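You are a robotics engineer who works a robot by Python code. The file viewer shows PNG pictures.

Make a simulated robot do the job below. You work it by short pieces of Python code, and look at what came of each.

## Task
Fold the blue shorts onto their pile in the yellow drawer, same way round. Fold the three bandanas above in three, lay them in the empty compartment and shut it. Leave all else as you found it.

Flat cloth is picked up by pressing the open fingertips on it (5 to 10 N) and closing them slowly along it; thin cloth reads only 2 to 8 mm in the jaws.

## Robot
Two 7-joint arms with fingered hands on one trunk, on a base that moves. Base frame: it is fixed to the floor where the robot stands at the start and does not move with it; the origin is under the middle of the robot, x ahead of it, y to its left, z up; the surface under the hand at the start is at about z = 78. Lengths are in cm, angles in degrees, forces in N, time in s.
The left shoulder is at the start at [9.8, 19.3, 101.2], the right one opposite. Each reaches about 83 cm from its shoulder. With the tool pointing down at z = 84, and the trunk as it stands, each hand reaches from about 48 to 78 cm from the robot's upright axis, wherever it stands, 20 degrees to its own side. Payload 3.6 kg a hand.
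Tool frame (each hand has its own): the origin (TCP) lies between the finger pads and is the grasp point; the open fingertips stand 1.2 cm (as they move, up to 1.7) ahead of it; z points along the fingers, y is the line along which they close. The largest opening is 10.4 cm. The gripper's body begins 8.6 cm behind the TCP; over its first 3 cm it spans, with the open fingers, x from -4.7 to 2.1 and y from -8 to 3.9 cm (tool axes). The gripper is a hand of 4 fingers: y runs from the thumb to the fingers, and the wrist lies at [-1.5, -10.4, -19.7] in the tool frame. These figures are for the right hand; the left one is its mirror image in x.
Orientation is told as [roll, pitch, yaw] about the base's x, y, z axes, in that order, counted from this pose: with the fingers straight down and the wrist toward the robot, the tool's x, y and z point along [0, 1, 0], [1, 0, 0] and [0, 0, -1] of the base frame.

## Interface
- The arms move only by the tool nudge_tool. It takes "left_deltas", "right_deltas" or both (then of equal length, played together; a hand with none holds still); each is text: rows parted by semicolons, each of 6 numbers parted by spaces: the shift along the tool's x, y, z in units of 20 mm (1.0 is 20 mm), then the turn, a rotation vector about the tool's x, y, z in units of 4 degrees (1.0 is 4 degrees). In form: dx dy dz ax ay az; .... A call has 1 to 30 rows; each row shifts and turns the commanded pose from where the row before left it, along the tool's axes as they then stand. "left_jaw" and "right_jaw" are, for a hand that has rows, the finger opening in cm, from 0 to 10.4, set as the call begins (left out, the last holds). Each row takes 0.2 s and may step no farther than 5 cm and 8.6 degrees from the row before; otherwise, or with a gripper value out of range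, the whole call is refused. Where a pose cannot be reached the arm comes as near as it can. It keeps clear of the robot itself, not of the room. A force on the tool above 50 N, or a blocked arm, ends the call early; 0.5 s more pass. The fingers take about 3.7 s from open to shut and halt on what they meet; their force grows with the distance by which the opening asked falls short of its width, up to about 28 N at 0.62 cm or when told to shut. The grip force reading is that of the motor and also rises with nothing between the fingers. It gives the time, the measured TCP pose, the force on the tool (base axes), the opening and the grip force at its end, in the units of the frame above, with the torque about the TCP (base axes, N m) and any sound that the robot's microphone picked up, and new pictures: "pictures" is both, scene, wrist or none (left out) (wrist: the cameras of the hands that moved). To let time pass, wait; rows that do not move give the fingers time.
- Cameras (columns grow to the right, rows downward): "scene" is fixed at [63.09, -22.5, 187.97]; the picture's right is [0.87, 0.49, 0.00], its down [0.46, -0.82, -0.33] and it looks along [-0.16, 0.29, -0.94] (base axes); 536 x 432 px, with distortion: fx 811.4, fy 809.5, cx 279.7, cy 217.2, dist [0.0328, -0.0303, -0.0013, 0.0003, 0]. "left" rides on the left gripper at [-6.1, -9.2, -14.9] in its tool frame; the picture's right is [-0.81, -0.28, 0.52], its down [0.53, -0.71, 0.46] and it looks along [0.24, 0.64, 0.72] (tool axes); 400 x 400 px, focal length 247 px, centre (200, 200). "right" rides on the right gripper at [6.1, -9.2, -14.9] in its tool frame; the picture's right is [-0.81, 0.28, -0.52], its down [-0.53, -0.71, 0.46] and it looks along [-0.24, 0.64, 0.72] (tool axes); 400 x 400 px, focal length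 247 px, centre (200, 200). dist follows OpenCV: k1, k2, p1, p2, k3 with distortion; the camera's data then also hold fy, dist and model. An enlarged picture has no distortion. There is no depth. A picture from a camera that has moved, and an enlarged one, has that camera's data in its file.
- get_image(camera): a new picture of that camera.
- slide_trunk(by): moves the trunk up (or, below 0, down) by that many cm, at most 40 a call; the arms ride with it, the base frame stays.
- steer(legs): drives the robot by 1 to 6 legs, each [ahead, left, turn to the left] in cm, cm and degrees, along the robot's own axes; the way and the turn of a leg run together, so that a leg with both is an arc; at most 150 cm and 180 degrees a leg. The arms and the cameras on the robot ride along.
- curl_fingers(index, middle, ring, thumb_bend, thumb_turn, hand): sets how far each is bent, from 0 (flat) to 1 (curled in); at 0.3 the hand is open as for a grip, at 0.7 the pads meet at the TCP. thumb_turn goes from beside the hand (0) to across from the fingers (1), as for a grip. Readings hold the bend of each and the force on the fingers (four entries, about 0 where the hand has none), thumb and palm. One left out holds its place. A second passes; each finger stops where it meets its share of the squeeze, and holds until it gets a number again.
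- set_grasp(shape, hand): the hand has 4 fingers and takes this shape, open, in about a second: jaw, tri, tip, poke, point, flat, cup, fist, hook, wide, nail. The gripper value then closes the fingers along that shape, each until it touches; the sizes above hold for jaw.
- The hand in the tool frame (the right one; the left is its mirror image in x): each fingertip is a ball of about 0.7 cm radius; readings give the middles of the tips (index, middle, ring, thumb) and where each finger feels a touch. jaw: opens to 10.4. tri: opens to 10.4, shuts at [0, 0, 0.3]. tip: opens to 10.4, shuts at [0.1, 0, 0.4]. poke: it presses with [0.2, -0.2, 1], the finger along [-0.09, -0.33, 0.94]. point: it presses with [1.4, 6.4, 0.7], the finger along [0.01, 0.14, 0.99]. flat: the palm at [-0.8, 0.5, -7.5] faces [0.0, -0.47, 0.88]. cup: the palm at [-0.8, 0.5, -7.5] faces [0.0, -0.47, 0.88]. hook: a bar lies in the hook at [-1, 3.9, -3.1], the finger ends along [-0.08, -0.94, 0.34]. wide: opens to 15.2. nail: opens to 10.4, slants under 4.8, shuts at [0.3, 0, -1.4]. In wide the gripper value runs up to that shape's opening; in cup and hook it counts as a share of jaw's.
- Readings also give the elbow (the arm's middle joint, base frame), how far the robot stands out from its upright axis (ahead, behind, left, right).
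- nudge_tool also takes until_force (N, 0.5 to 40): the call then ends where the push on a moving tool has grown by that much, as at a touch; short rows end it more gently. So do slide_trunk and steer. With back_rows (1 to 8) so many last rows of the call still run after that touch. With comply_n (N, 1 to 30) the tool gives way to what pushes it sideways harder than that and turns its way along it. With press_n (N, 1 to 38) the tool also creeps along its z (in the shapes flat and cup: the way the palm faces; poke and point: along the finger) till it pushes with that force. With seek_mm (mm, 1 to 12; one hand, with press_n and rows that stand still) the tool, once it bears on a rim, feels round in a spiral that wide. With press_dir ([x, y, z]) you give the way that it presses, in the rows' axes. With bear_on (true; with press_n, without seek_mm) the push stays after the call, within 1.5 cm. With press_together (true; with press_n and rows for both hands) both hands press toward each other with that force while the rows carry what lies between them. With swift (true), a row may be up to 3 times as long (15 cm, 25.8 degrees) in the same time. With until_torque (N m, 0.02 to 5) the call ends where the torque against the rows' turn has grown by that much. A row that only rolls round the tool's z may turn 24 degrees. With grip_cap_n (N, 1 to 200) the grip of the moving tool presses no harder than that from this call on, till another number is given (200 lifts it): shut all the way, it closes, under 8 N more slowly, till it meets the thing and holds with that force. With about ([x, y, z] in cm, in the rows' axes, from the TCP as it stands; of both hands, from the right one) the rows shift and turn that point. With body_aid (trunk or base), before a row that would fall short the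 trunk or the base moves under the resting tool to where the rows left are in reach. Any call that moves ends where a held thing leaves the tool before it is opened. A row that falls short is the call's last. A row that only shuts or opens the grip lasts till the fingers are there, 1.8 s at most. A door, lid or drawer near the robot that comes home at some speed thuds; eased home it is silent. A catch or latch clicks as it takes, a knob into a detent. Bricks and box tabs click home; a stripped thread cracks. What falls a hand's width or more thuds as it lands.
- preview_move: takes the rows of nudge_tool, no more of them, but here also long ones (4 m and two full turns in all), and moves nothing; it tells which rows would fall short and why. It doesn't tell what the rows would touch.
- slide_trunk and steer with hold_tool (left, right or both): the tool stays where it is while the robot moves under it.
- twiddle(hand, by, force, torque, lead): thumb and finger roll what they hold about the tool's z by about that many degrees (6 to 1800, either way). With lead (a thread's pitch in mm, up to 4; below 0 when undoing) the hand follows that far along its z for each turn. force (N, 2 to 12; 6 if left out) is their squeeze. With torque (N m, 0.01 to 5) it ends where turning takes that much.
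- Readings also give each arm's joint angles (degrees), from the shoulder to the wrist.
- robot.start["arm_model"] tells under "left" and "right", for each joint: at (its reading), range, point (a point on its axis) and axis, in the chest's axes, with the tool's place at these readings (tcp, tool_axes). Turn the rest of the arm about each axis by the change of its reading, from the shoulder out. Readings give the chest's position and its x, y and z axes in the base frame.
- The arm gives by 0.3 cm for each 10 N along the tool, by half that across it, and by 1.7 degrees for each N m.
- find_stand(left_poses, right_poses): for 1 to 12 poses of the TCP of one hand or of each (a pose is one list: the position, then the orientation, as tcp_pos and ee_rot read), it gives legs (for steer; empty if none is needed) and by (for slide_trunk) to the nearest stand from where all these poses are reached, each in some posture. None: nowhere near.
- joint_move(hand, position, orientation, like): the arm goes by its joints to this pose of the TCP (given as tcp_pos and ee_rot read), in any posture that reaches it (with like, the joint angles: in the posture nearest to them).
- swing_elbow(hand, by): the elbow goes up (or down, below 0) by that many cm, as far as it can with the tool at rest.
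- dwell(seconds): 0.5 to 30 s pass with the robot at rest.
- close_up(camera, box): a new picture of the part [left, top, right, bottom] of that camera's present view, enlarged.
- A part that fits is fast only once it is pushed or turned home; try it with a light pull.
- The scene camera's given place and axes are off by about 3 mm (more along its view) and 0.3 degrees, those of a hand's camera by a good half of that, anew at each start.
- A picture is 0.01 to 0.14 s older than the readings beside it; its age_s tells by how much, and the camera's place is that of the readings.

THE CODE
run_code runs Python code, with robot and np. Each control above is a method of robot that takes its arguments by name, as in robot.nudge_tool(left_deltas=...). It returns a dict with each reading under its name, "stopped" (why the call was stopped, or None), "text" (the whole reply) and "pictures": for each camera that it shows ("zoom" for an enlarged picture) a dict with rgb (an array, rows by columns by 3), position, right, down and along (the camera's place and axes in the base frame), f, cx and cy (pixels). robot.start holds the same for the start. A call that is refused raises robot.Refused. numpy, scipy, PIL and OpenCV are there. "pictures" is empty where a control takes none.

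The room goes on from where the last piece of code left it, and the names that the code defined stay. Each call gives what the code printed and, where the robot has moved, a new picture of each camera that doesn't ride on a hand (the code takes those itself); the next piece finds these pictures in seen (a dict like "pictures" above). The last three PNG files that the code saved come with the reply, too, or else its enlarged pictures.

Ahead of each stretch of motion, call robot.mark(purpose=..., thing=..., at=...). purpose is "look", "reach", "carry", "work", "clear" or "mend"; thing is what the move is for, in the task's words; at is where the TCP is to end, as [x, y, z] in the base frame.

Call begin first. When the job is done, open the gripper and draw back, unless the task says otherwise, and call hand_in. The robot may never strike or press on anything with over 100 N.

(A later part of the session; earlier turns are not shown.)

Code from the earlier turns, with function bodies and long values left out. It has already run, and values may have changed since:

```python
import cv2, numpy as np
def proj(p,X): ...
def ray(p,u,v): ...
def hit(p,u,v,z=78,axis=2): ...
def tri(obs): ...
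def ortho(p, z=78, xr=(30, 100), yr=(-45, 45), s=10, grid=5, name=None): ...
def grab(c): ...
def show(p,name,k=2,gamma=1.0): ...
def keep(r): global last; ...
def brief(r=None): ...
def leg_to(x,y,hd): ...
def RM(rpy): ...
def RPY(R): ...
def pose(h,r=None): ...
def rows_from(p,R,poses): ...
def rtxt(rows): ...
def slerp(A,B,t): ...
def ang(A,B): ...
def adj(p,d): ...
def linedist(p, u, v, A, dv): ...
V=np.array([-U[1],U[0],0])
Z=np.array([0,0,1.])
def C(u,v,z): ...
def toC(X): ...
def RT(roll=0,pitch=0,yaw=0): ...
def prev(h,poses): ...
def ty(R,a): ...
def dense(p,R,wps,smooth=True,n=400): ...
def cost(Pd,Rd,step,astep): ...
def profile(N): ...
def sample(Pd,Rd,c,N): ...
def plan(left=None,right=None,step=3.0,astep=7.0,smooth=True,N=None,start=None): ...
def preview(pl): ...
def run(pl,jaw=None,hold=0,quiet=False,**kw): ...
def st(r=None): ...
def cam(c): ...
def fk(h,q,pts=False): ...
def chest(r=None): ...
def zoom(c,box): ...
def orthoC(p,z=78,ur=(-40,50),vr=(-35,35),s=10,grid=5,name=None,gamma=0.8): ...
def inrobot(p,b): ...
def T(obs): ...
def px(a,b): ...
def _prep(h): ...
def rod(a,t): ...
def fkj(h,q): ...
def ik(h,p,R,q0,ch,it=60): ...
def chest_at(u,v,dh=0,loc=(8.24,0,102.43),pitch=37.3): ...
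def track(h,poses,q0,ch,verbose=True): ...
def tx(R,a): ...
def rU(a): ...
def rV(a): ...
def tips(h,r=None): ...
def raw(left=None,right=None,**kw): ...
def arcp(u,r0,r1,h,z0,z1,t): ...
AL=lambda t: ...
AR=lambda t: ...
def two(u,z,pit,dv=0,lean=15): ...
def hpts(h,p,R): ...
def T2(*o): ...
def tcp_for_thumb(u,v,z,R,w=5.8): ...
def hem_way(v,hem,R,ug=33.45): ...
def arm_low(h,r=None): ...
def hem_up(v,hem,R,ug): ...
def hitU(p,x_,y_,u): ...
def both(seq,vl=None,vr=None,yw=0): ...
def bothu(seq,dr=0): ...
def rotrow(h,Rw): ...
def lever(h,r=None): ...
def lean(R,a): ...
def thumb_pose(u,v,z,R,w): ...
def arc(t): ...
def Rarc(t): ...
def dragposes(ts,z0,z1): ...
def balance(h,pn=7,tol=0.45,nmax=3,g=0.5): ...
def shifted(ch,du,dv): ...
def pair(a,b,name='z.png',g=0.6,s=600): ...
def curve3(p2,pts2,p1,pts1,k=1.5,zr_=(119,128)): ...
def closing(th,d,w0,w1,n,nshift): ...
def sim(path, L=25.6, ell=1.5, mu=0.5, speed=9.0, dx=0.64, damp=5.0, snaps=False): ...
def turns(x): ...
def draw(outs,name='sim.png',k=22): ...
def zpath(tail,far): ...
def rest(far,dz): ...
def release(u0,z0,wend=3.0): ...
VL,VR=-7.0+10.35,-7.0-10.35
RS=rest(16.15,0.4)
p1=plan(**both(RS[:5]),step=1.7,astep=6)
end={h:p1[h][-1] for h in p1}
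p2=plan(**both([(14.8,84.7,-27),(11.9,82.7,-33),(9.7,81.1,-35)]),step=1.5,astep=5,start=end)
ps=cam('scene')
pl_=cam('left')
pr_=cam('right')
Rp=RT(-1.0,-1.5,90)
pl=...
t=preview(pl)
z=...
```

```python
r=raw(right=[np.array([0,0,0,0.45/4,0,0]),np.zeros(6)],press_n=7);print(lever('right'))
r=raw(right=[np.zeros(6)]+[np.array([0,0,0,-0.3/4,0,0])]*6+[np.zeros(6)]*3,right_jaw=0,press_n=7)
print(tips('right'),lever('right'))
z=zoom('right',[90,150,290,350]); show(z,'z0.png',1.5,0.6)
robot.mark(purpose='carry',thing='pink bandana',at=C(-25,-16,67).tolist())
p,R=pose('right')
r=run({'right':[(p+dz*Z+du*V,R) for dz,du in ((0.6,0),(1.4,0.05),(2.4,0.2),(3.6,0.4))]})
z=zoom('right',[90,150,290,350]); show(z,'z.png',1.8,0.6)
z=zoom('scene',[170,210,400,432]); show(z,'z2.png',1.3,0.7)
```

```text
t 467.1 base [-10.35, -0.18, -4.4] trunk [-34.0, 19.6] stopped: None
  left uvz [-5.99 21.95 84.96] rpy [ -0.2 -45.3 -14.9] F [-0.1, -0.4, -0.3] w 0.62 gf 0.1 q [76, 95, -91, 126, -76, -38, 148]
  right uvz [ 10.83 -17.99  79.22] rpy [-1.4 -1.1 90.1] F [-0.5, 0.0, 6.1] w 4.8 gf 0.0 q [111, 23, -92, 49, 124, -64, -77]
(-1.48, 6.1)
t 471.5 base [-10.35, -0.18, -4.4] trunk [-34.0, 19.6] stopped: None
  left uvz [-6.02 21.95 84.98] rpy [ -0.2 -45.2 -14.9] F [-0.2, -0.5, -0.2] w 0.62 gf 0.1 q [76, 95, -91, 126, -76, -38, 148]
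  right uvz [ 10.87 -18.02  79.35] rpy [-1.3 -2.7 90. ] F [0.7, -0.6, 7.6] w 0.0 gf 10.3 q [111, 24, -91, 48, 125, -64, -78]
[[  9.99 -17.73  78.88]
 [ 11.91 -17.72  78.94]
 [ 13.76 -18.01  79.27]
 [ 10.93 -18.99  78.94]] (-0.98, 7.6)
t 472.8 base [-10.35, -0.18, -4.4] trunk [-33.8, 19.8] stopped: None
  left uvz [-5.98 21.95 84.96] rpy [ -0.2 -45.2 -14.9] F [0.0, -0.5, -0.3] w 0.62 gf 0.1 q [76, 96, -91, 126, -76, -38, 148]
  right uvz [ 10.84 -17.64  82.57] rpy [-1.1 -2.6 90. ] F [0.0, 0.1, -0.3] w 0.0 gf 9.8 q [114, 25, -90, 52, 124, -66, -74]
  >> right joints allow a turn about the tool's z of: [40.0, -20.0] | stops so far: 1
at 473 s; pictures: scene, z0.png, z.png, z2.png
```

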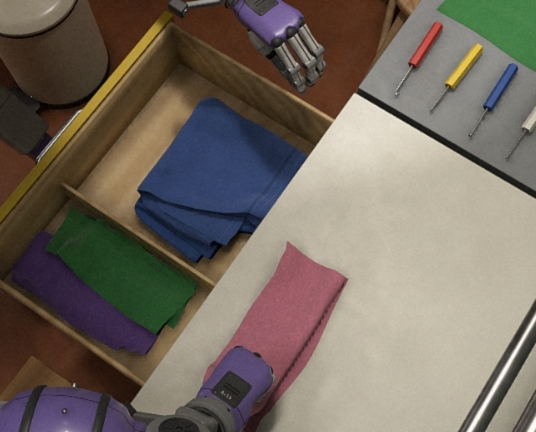

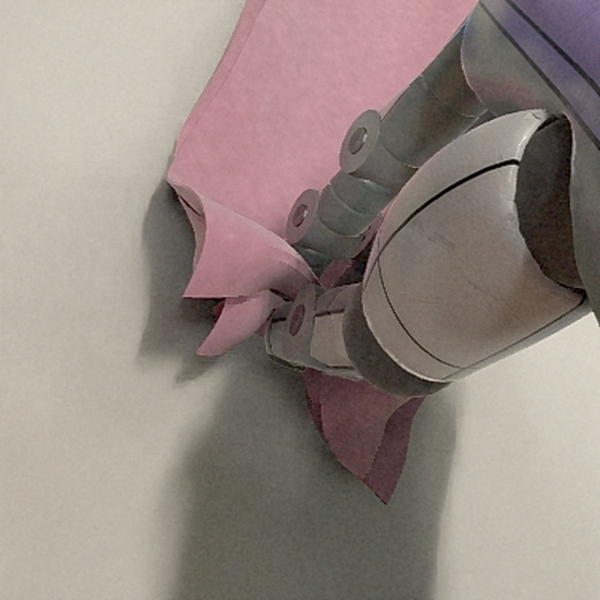

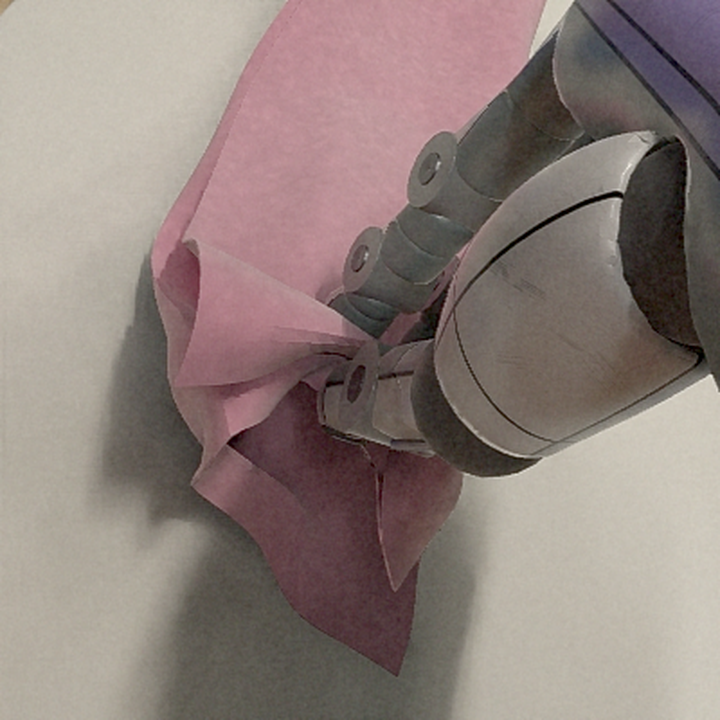

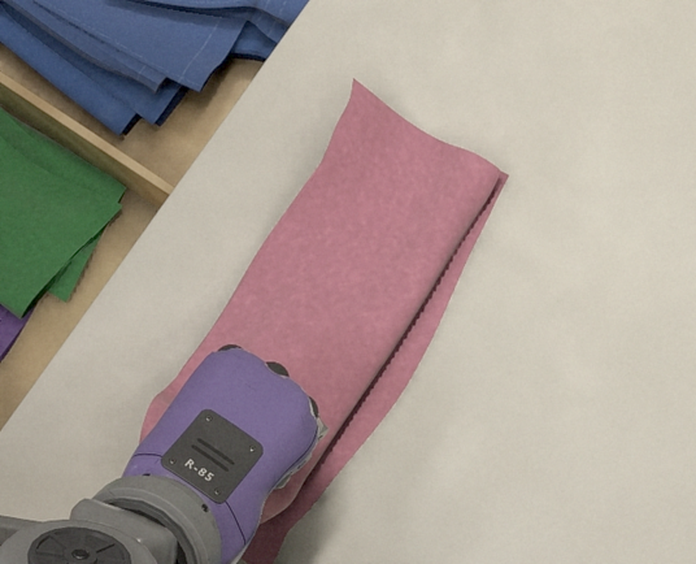

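```python
robot.mark(purpose='mend',thing='pink bandana: pinch its end again',at=C(10.8,-19.5,79.2).tolist())
Rp=RT(-1.0,-1.5,90)
r=run({'right':[(C(10.84,-17.8,z_),Rp) for z_ in (82,81.2,80.5,80.1)]},quiet=True)
ps_=[(C(10.84,-17.8-min(1.9,0.28*k),80.1+min(1.0,0.12*k)),Rp) for k in range(1,13)]
r=run({'right':ps_},jaw={'right':6.6})
z=zoom('right',[70,130,310,370]); show(z,'z.png',1.8,0.6)
a=orthoC(z,78.3,(3,20),(-26,-10),45,grid=1,name='o.png',gamma=0.55);print(tips('right'))
```

```text
>> right joints allow a turn about the tool's z of: [40.0, -10.0] | stops so far: 1
t 476.4 base [-10.35, -0.18, -4.4] trunk [-33.8, 19.8] stopped: None
  left uvz [-5.98 21.95 84.96] rpy [ -0.2 -45.2 -14.9] F [-0.1, -0.5, -0.3] w 0.62 gf 0.1 q [76, 95, -91, 126, -76, -38, 148]
  right uvz [ 10.87 -19.76  81.11] rpy [-1.2 -1.6 90. ] F [0.0, 0.3, -0.4] w 6.55 gf 0.0 q [112, 26, -89, 50, 123, -67, -76]
  >> right joints allow a turn about the tool's z of: [40.0, -20.0] | stops so far: 1
[[ 10.26 -15.76  80.81]
 [ 11.95 -15.69  80.82]
 [ 13.59 -15.75  81.32]
 [ 10.86 -23.86  80.66]]
at 476 s; pictures: scene, z.png, o.png
```

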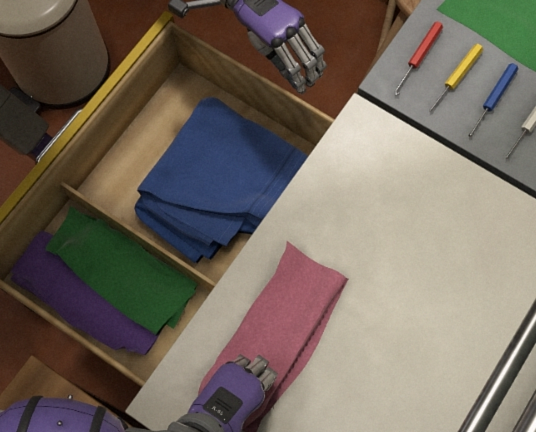

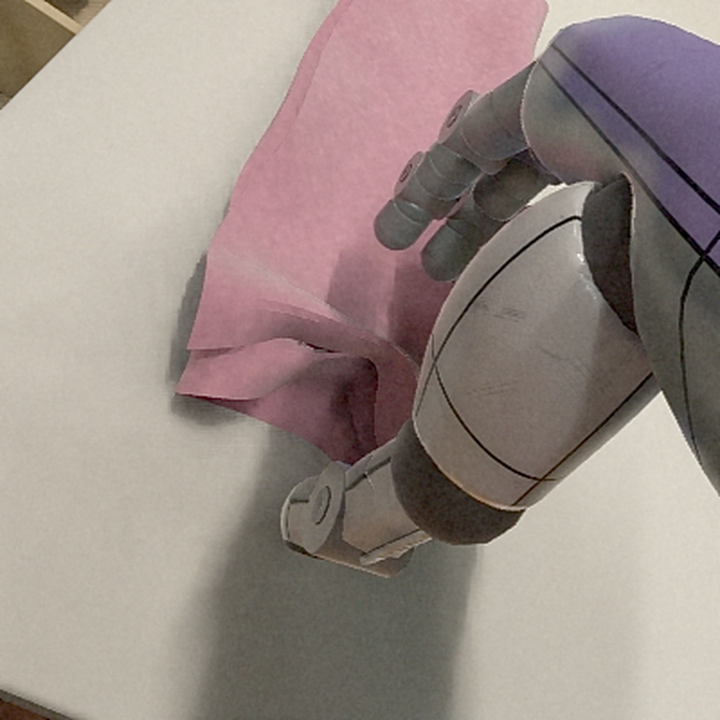

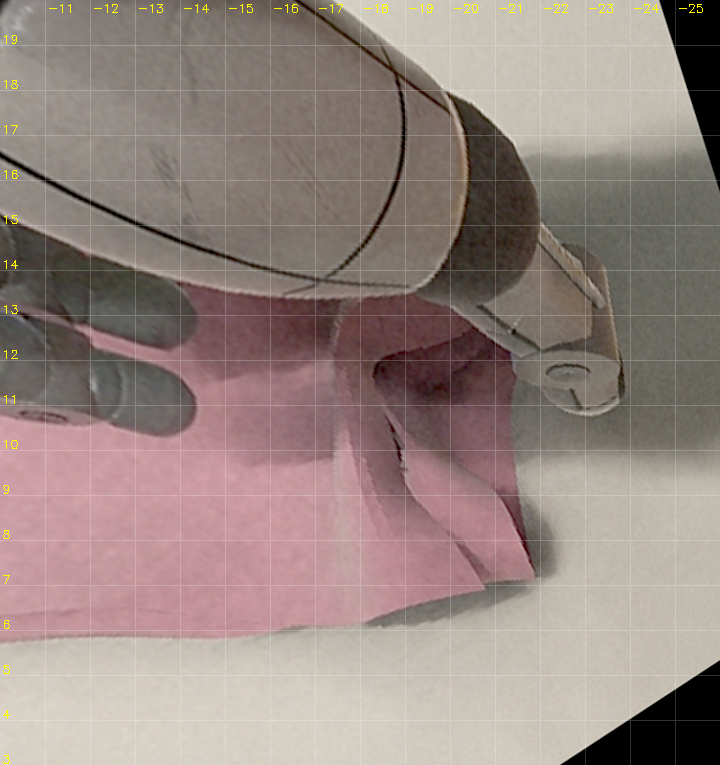

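```python
Rp=RT(-1.0,-1.6,90)
r=run(plan(right=[(C(10.7,-18.4,81.1),Rp),(C(10.6,-17.75,80.6),Rp),(C(10.6,-17.75,79.7),Rp)],N=7),jaw={'right':4.2},quiet=True)
r=raw(right=[np.zeros(6)]*6,press_n=7)
print(tips('right'),lever('right'))
balance('right',g=0.45,tol=0.5)
z=zoom('right',[90,150,290,350]); show(z,'z.png',1.8,0.55)
```

```text
>> right joints allow a turn about the tool's z of: [40.0, -10.0] | stops so far: 1
t 479.6 base [-10.35, -0.18, -4.4] trunk [-33.8, 19.8] stopped: None
  left uvz [-6.03 21.96 84.97] rpy [ -0.2 -45.2 -14.9] F [-0.1, -0.5, -0.3] w 0.62 gf 0.0 q [76, 95, -91, 126, -76, -39, 148]
  right uvz [ 10.65 -17.69  79.31] rpy [-1.3 -1.3 89.9] F [-0.8, -0.3, 8.5] w 4.17 gf 0.1 q [111, 24, -92, 50, 123, -64, -76]
[[ 10.06 -14.92  78.98]
 [ 11.77 -14.81  78.98]
 [ 13.45 -14.75  79.32]
 [ 10.62 -20.59  79.02]] (-3.19, 8.5)
  bal [-1.1 -0.9 90.3] (-2.87, 7.4) [78.95 78.95 79.27 78.91]
  bal [-0.8 -0.7 90.1] (-2.39, 8.3) [78.9  78.88 79.32 78.92]
  bal [-0.9 -0.3 90. ] (-2.43, 7.1) [78.88 78.86 79.31 78.92]
at 482 s; pictures: scene, z.png
```

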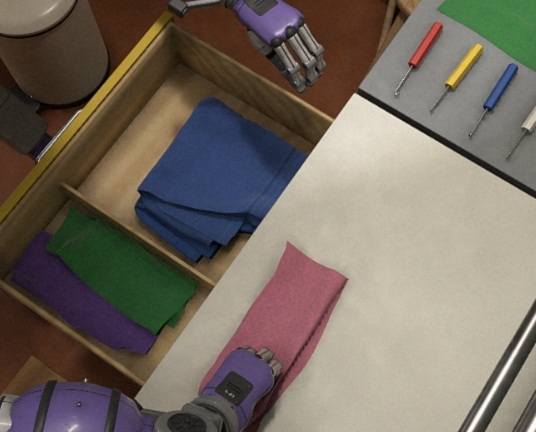

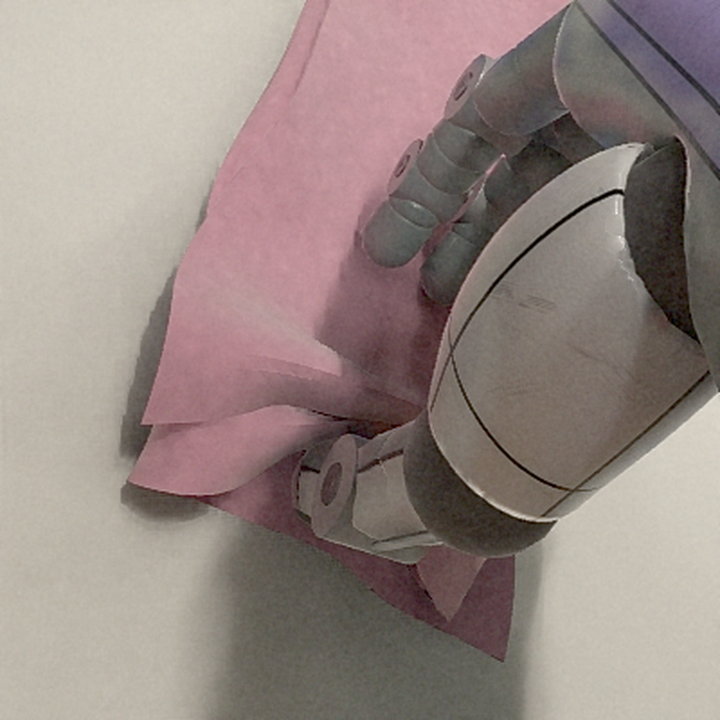

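```python
print(pose('right'))
print(lever('right'))
print(tips('right'))
show(cam('right'),'r.png',2,0.7)
show(cam('scene'),'s.png',2,0.7)
```

```text
(array([ 51.51, -13.23,  79.25]), array([[-0.9965077 ,  0.08193739,  0.01608347],
       [ 0.08201037,  0.99662373,  0.00393068],
       [-0.0157071 ,  0.00523596, -0.99986293]]))
(-2.43, 7.1)
[[ 10.01 -14.87  78.88]
 [ 11.72 -14.76  78.86]
 [ 13.32 -14.81  79.31]
 [ 10.69 -20.51  78.92]]
at 482 s; pictures: r.png, s.png
```

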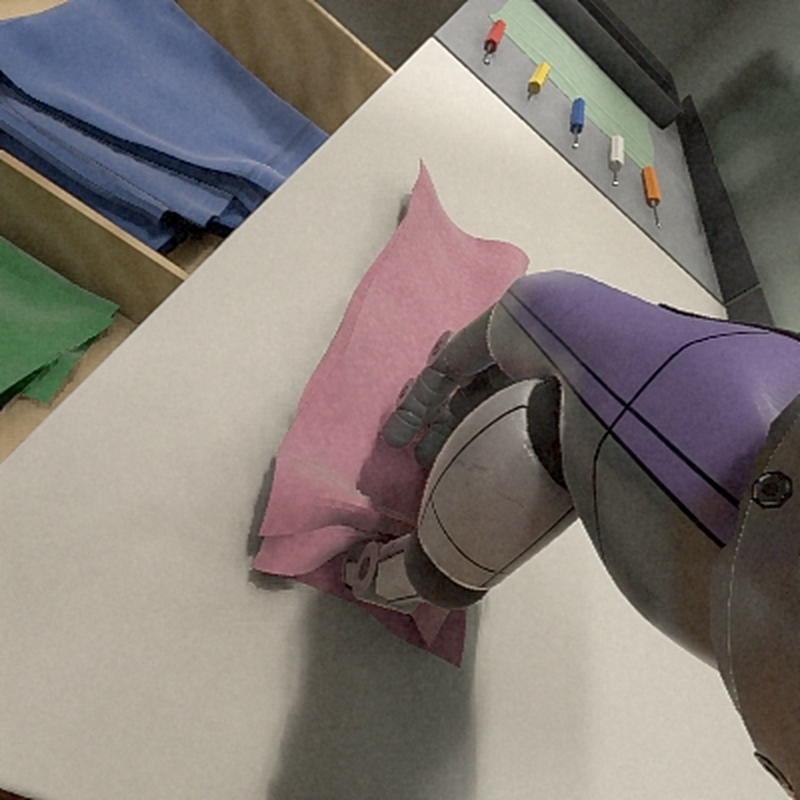

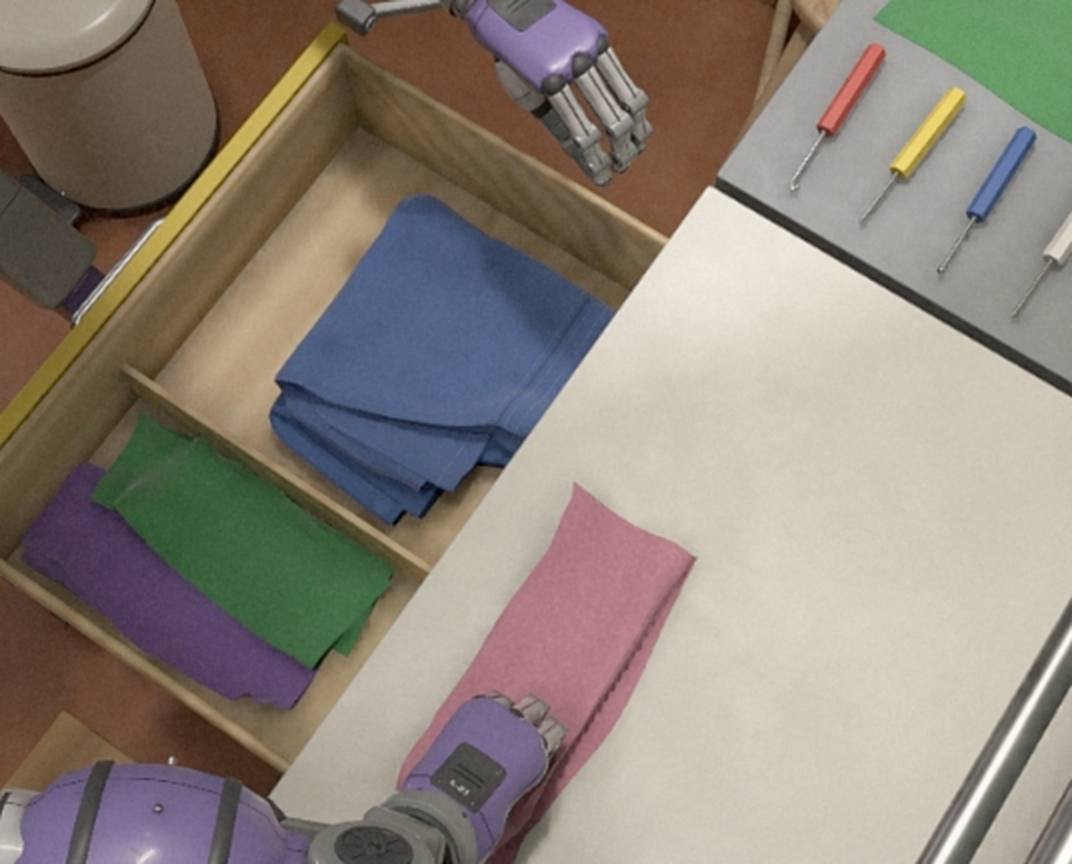

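```python
robot.mark(purpose='reach',thing='pink bandana',at=list(pose('right')[0]))
balance('right',7,0.45,2,0.4)
print(lever('right'))
r=raw(right=[np.array([0,0,0,-0.15/4,0,0])]*6+[np.zeros(6)]*5,right_jaw=0,press_n=7)
print(lever('right'),tips('right'))
show(zoom('right',[90,150,290,350]),'r.png',1,0.7)
```

```text
bal [-0.7 -0.5 90. ] (1.93, 6.7) [78.94 78.88 79.32 78.91]
  bal [-0.7 -0.2 90. ] (-1.48, 6.9) [78.93 78.84 79.28 78.91]
(-1.48, 6.9)
t 486.4 base [-10.35, -0.18, -4.4] trunk [-33.8, 19.8] stopped: None
  left uvz [-6.01 21.96 84.97] rpy [ -0.2 -45.2 -14.9] F [-0.1, -0.7, -0.2] w 0.62 gf 0.0 q [76, 95, -91, 126, -76, -39, 148]
  right uvz [ 10.67 -17.63  79.38] rpy [-1.1 -1.4 90.2] F [1.1, 0.5, 6.6] w 0.0 gf 10.1 q [111, 23, -91, 49, 123, -64, -76]
(-0.34, 6.6) [[  9.97 -17.2   78.77]
 [ 11.81 -17.13  78.87]
 [ 13.48 -17.57  79.33]
 [ 10.81 -18.71  78.85]]
at 486 s; pictures: scene, r.png
```

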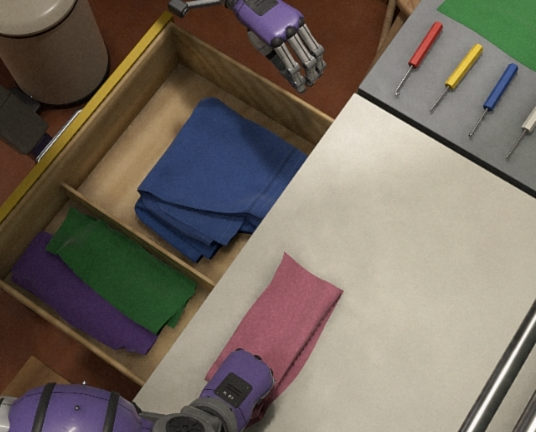

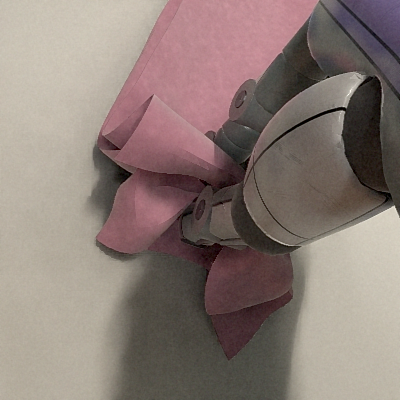

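```python
robot.mark(purpose='carry',thing='pink bandana',at=list(C(10.7,-17,83)))
r=run(plan(right=[(C(10.7,-17.0,83),RT(0,0,90))],step=1.2))
show(zoom('right',[70,130,310,370]),'r.png',2,0.7)
show(cam('right'),'r2.png',2,0.7)
```

```text
t 488.0 base [-10.35, -0.18, -4.4] trunk [-33.9, 19.7] stopped: None
  left uvz [-5.98 21.95 84.96] rpy [ -0.2 -45.2 -14.9] F [0.0, -0.5, -0.3] w 0.62 gf 0.1 q [76, 95, -91, 126, -76, -39, 148]
  right uvz [ 10.61 -17.04  82.58] rpy [ 0.3  0.2 90.1] F [0.2, -0.1, -0.6] w 0.0 gf 9.5 q [114, 23, -91, 50, 122, -67, -71]
  >> right joints allow a turn about the tool's z of: [40.0, -10.0] | stops so far: 1
at 488 s; pictures: scene, r.png, r2.png
```

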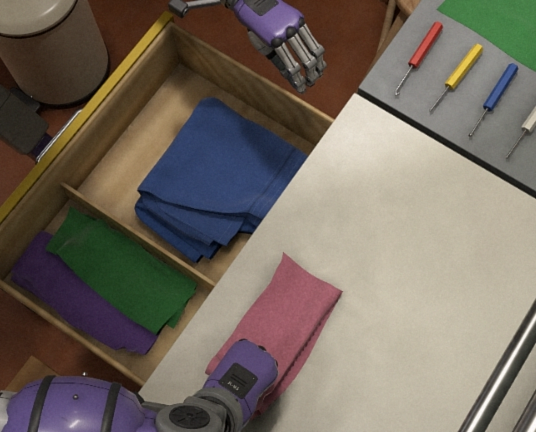

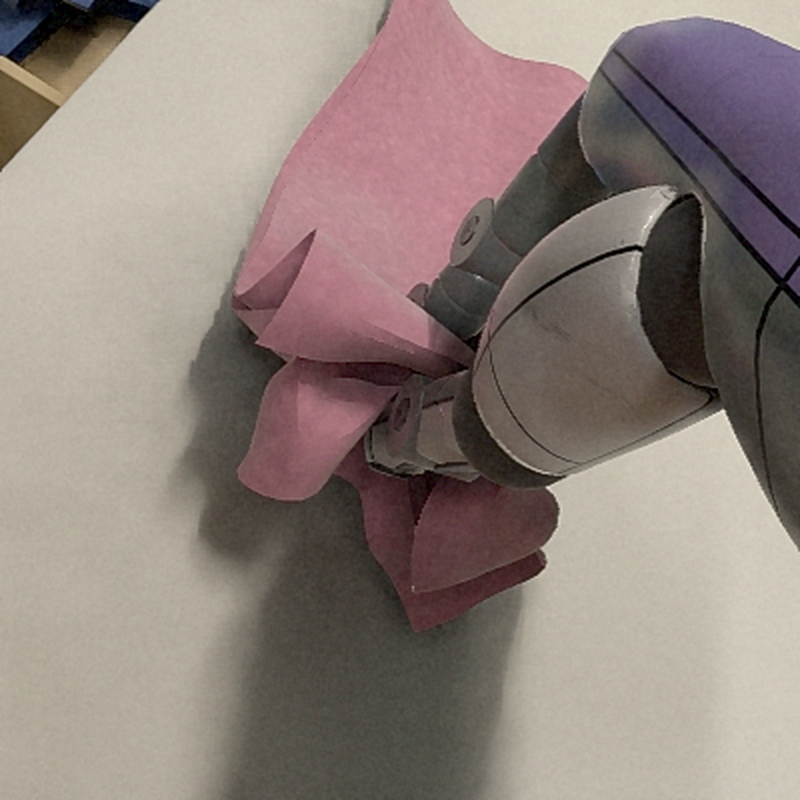

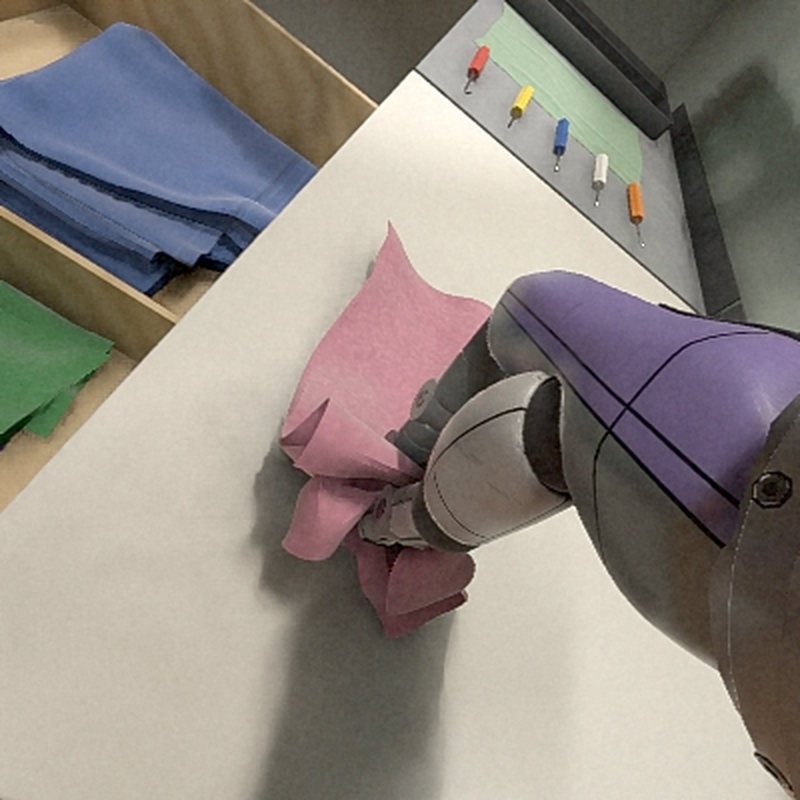

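```python
robot.mark(purpose='carry',thing='pink bandana',at=list(C(-4.2,-15,90)))
r=run(plan(right=[(C(11,-15,85.5),RT(0,0,80)),(C(9.5,-14.5,88.5),RT(0,0,66))],step=2,astep=5))
show(cam('right'),'r2.png',2,0.7)
show(cam('left'),'l.png',2,0.7)
```

```text
t 489.7 base [-10.35, -0.18, -4.4] trunk [-33.9, 19.7] stopped: None
  left uvz [-5.98 21.94 84.96] rpy [ -0.2 -45.2 -14.9] F [-0.1, -0.4, -0.2] w 0.62 gf 0.1 q [76, 95, -91, 126, -76, -39, 148]
  right uvz [  9.55 -14.51  88.45] rpy [ 0.   0.  66.1] F [0.0, 0.0, -0.4] w 0.0 gf 9.8 q [125, 31, -100, 76, 112, -49, -29]
  >> right joints allow a turn about the tool's z of: [170.0, -50.0] | stops so far: 1
at 490 s; pictures: scene, r2.png, l.png
```

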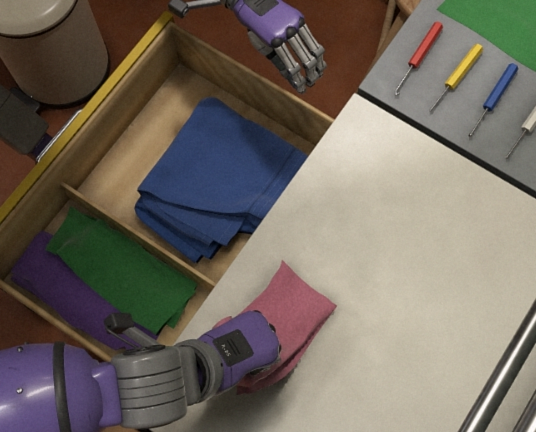

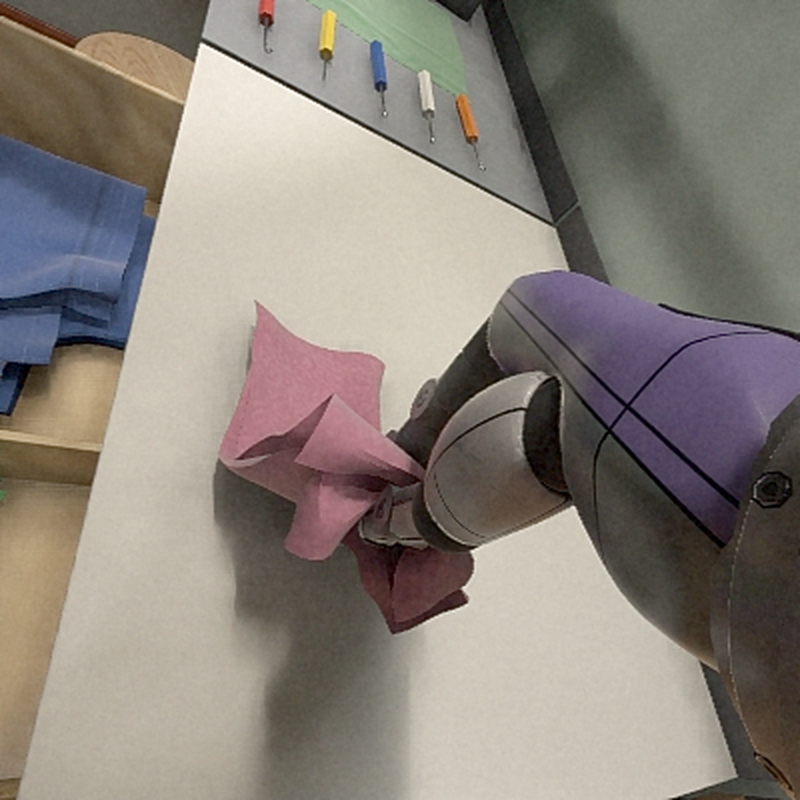

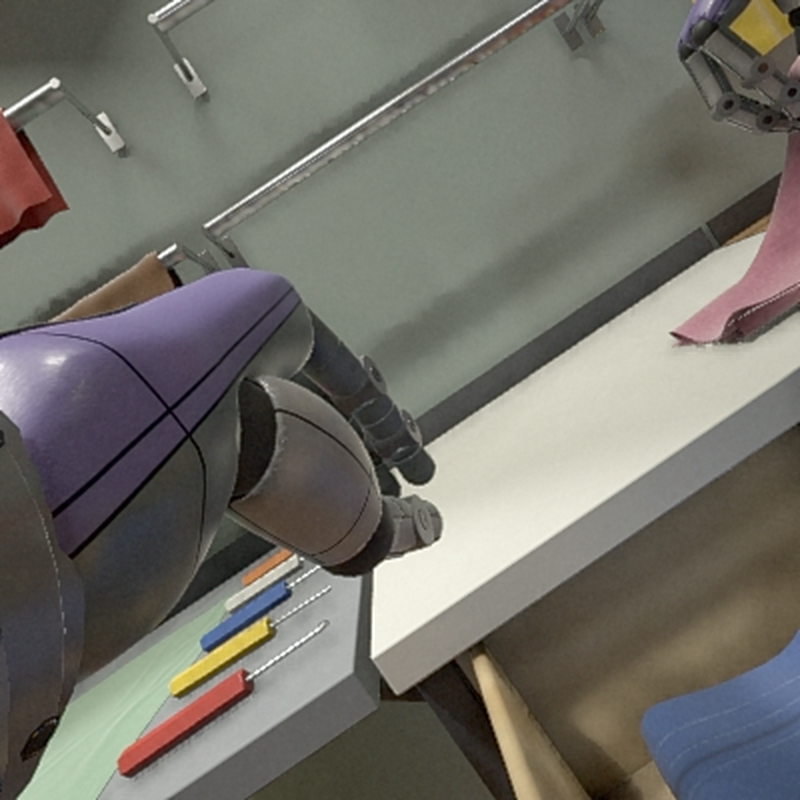

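```python
r=run(plan(right=[(C(4,-14.8,94),RT(0,0,35)),(C(-1.5,-15,97),RT(0,-3,10)),(C(-4.2,-15,93),RT(0,-8,0)),(C(-3.8,-15,87),RT(0,-8,0))],step=2,astep=5))
show(cam('right'),'r2.png',2,0.7)
show(cam('left'),'l.png',2,0.7)
show(zoom('scene',[0,190,260,420]),'s.png',2,0.6)
```

```text
t 494.0 base [-10.35, -0.18, -4.4] trunk [-33.9, 19.7] stopped: None
  left uvz [-5.98 21.93 84.96] rpy [ -0.2 -45.2 -14.9] F [-0.3, -0.5, -0.3] w 0.62 gf 0.0 q [76, 95, -91, 126, -76, -39, 148]
  right uvz [ -3.82 -14.91  87.09] rpy [ 0.2 -8.  -0.1] F [-0.1, -0.1, -0.3] w 0.0 gf 10.1 q [138, 31, -119, 131, 42, -78, 113]
  >> right joints allow a turn about the tool's z of: [80.0, -60.0] | stops so far: 1
at 496 s; pictures: scene, r2.png, l.png, s.png
```

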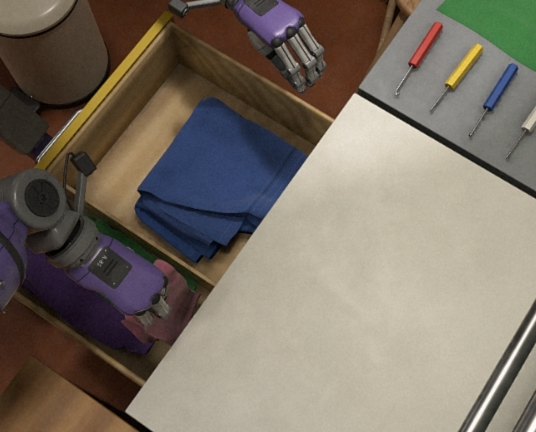

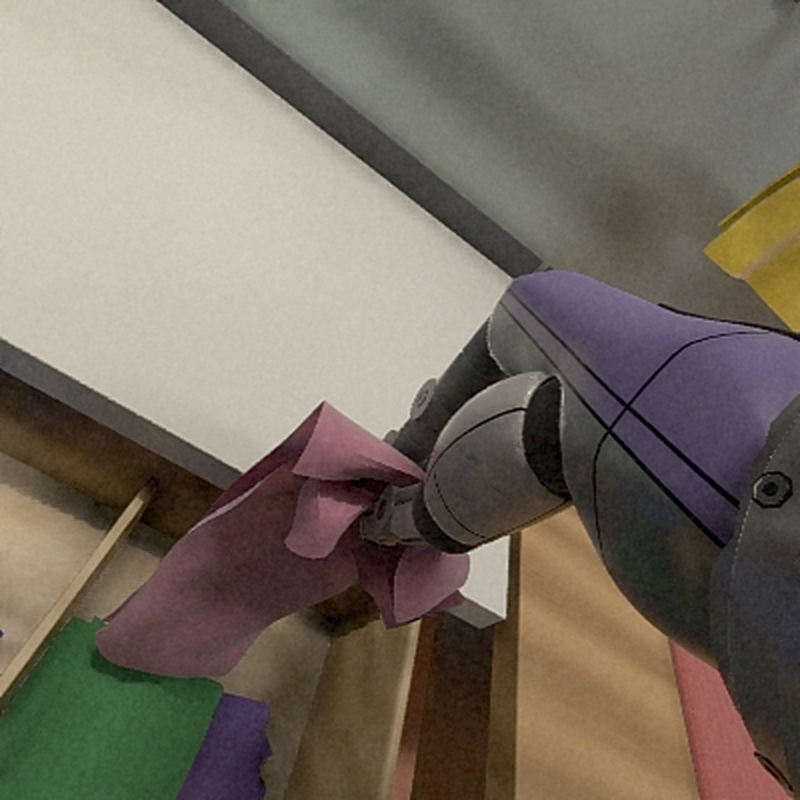

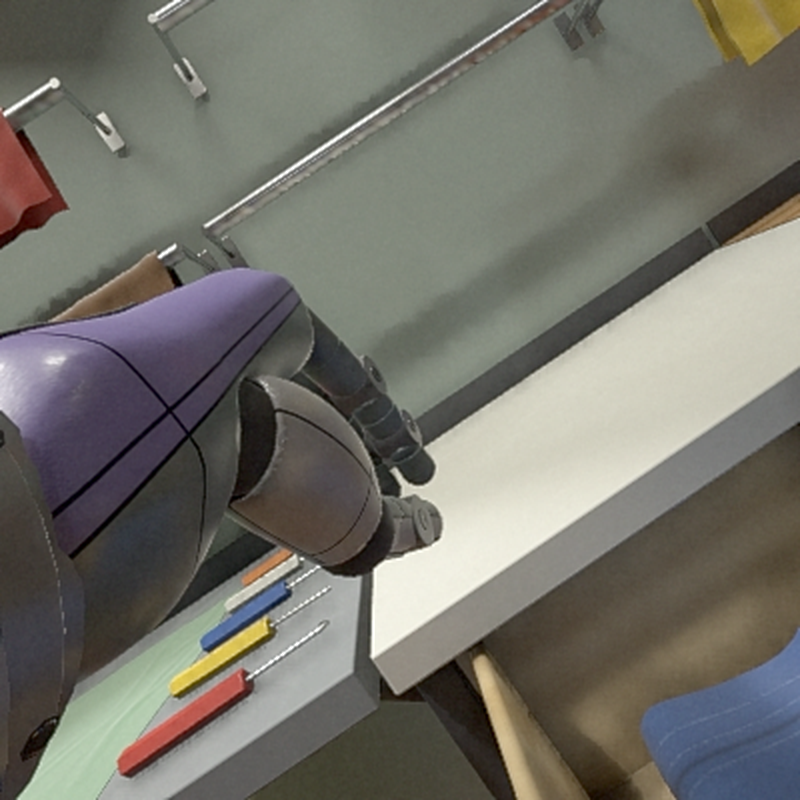

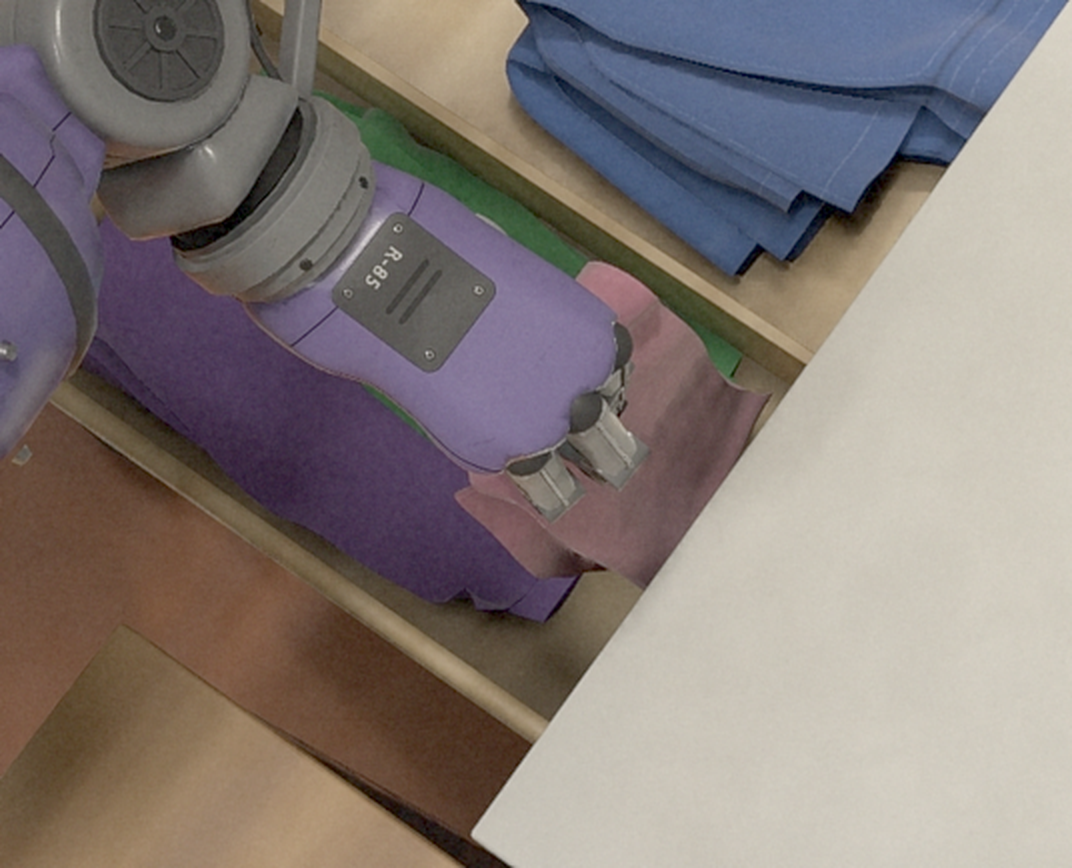

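```python
p=cam('right')
for px in [(49,320),(58,333),(85,338),(115,338),(131,313)]:
    print(px,[toC(hit(p,*px,z)).round(1).tolist() for z in (64,65.5,67)])
show(zoom('right',[20,230,190,400]),'r.png',2,0.6)
```

```text
(49, 320) [[-6.0, -8.8, 64.0], [-6.4, -8.8, 65.5], [-6.8, -8.8, 67.0]]
(58, 333) [[-6.9, -10.5, 64.0], [-7.2, -10.4, 65.5], [-7.5, -10.3, 67.0]]
(85, 338) [[-6.3, -13.6, 64.0], [-6.6, -13.4, 65.5], [-7.0, -13.2, 67.0]]
(115, 338) [[-5.0, -17.1, 64.0], [-5.4, -16.8, 65.5], [-5.8, -16.4, 67.0]]
(131, 313) [[-1.3, -17.8, 64.0], [-1.9, -17.4, 65.5], [-2.4, -17.1, 67.0]]
at 496 s; pictures: r.png
```

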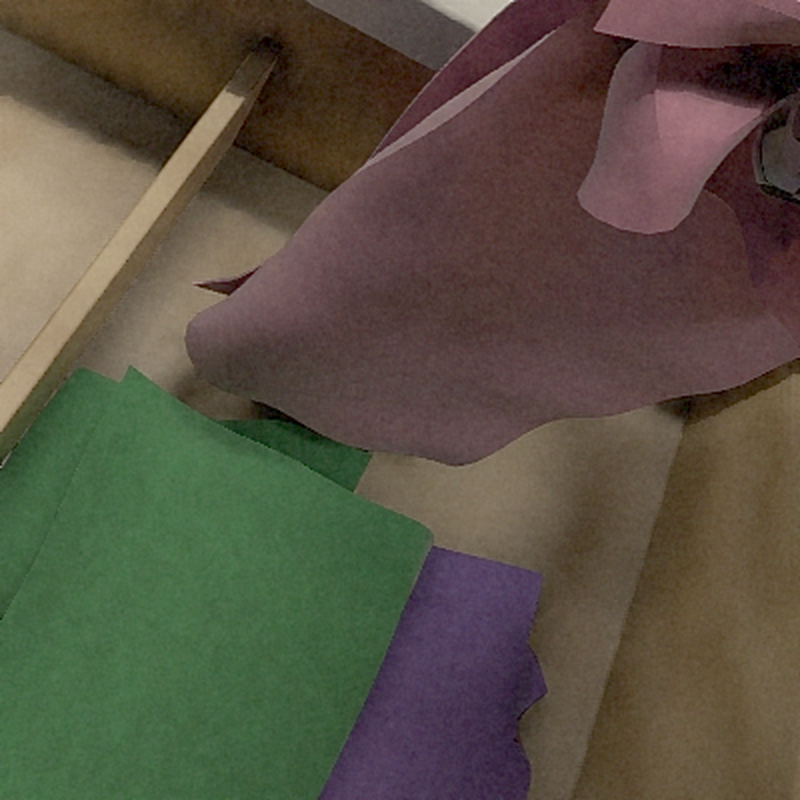

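```python
p=cam('right')
for px in [(61.4,290.6),(59.7,301.2),(62.5,309.7),(90,324),(117.7,328.4),(140,318)]:
    print(px,[toC(hit(p,*px,z)).round(1).tolist() for z in (64,65.5,67)])
show(p,'r2.png',2,0.6)
show(zoom('scene',[100,250,240,380]),'s.png',2,0.5)
```

```text
(61.4, 290.6) [[-2.5, -8.1, 64.0], [-3.0, -8.1, 65.5], [-3.5, -8.1, 67.0]]
(59.7, 301.2) [[-3.7, -8.6, 64.0], [-4.2, -8.6, 65.5], [-4.6, -8.6, 67.0]]
(62.5, 309.7) [[-4.4, -9.5, 64.0], [-4.9, -9.4, 65.5], [-5.3, -9.4, 67.0]]
(90, 324) [[-4.6, -13.4, 64.0], [-5.1, -13.2, 65.5], [-5.5, -13.0, 67.0]]
(117.7, 328.4) [[-3.8, -16.9, 64.0], [-4.3, -16.6, 65.5], [-4.7, -16.3, 67.0]]
(140, 318) [[-1.4, -19.3, 64.0], [-1.9, -18.9, 65.5], [-2.5, -18.5, 67.0]]
at 496 s; pictures: r2.png, s.png
```

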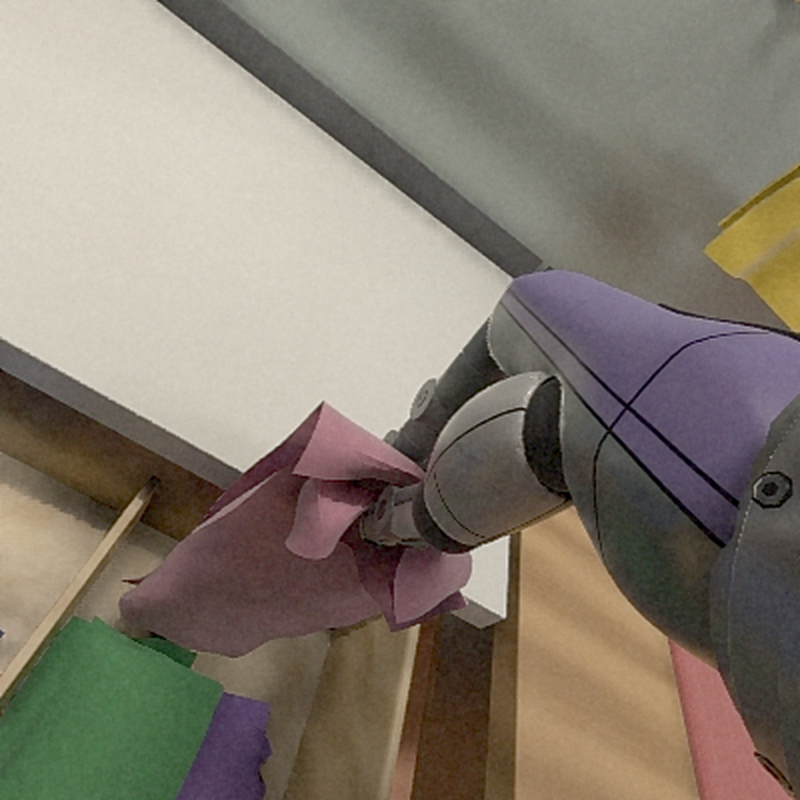

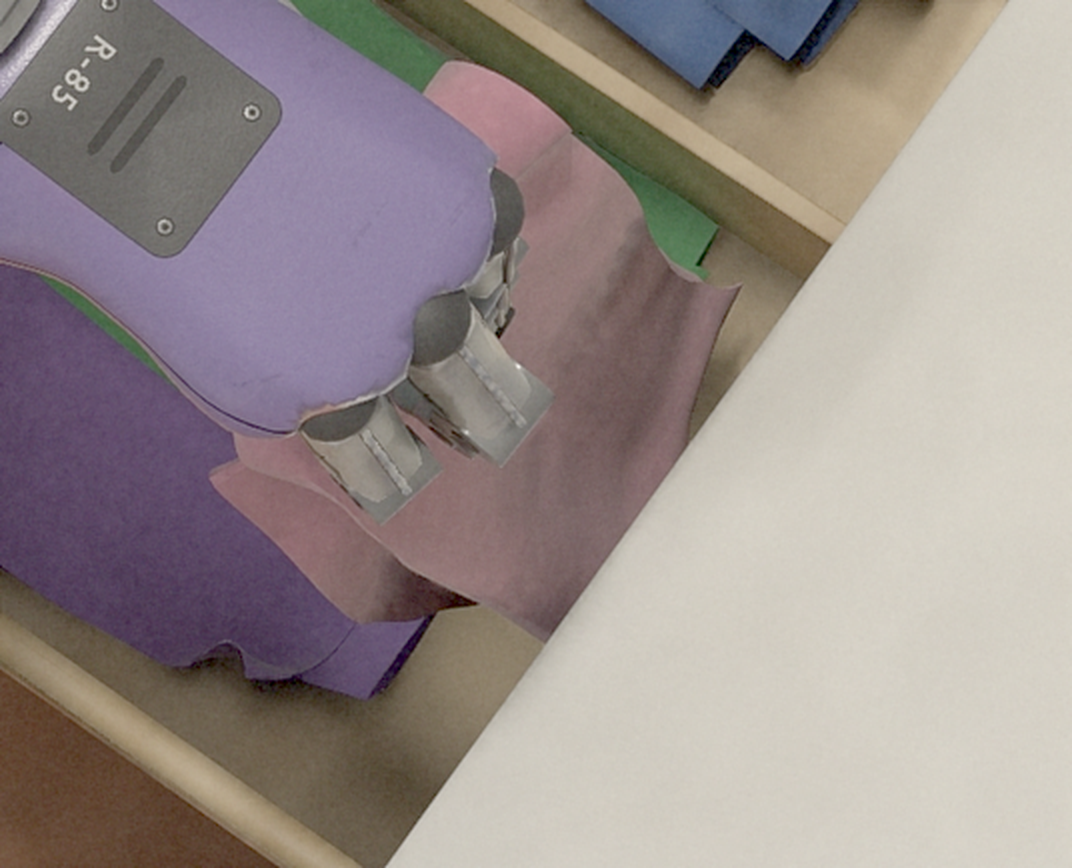

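```python
robot.mark(purpose='carry',thing='pink bandana',at=list(C(-20.5,-15,66.5)))
R8=RT(0,-8,0)
pl=plan(right=[(C(-3.0,-15.2,84.0),R8),(C(-3.6,-15.3,82.8),R8),(C(-6,-15.4,81.0),R8)],step=1.0)
preview(pl)
r=run(pl)
show(cam('right'),'r2.png',2,0.6)
show(zoom('scene',[60,230,240,400]),'s.png',2,0.5)
```

```text
t 498.6 base [-10.35, -0.18, -4.4] trunk [-33.9, 19.7] stopped: None
  left uvz [-5.98 21.95 84.96] rpy [ -0.2 -45.2 -14.9] F [-0.3, -0.5, -0.3] w 0.62 gf 0.2 q [76, 96, -91, 126, -76, -38, 148]
  right uvz [ -6.   -15.47  80.96] rpy [-0.2 -8.2 -0.1] F [0.2, 0.2, -0.4] w 0.0 gf 10.1 q [130, 30, -124, 132, 30, -81, 119]
  >> right joints allow a turn about the tool's z of: [70.0, -70.0] | stops so far: 1
at 499 s; pictures: scene, r2.png, s.png
```

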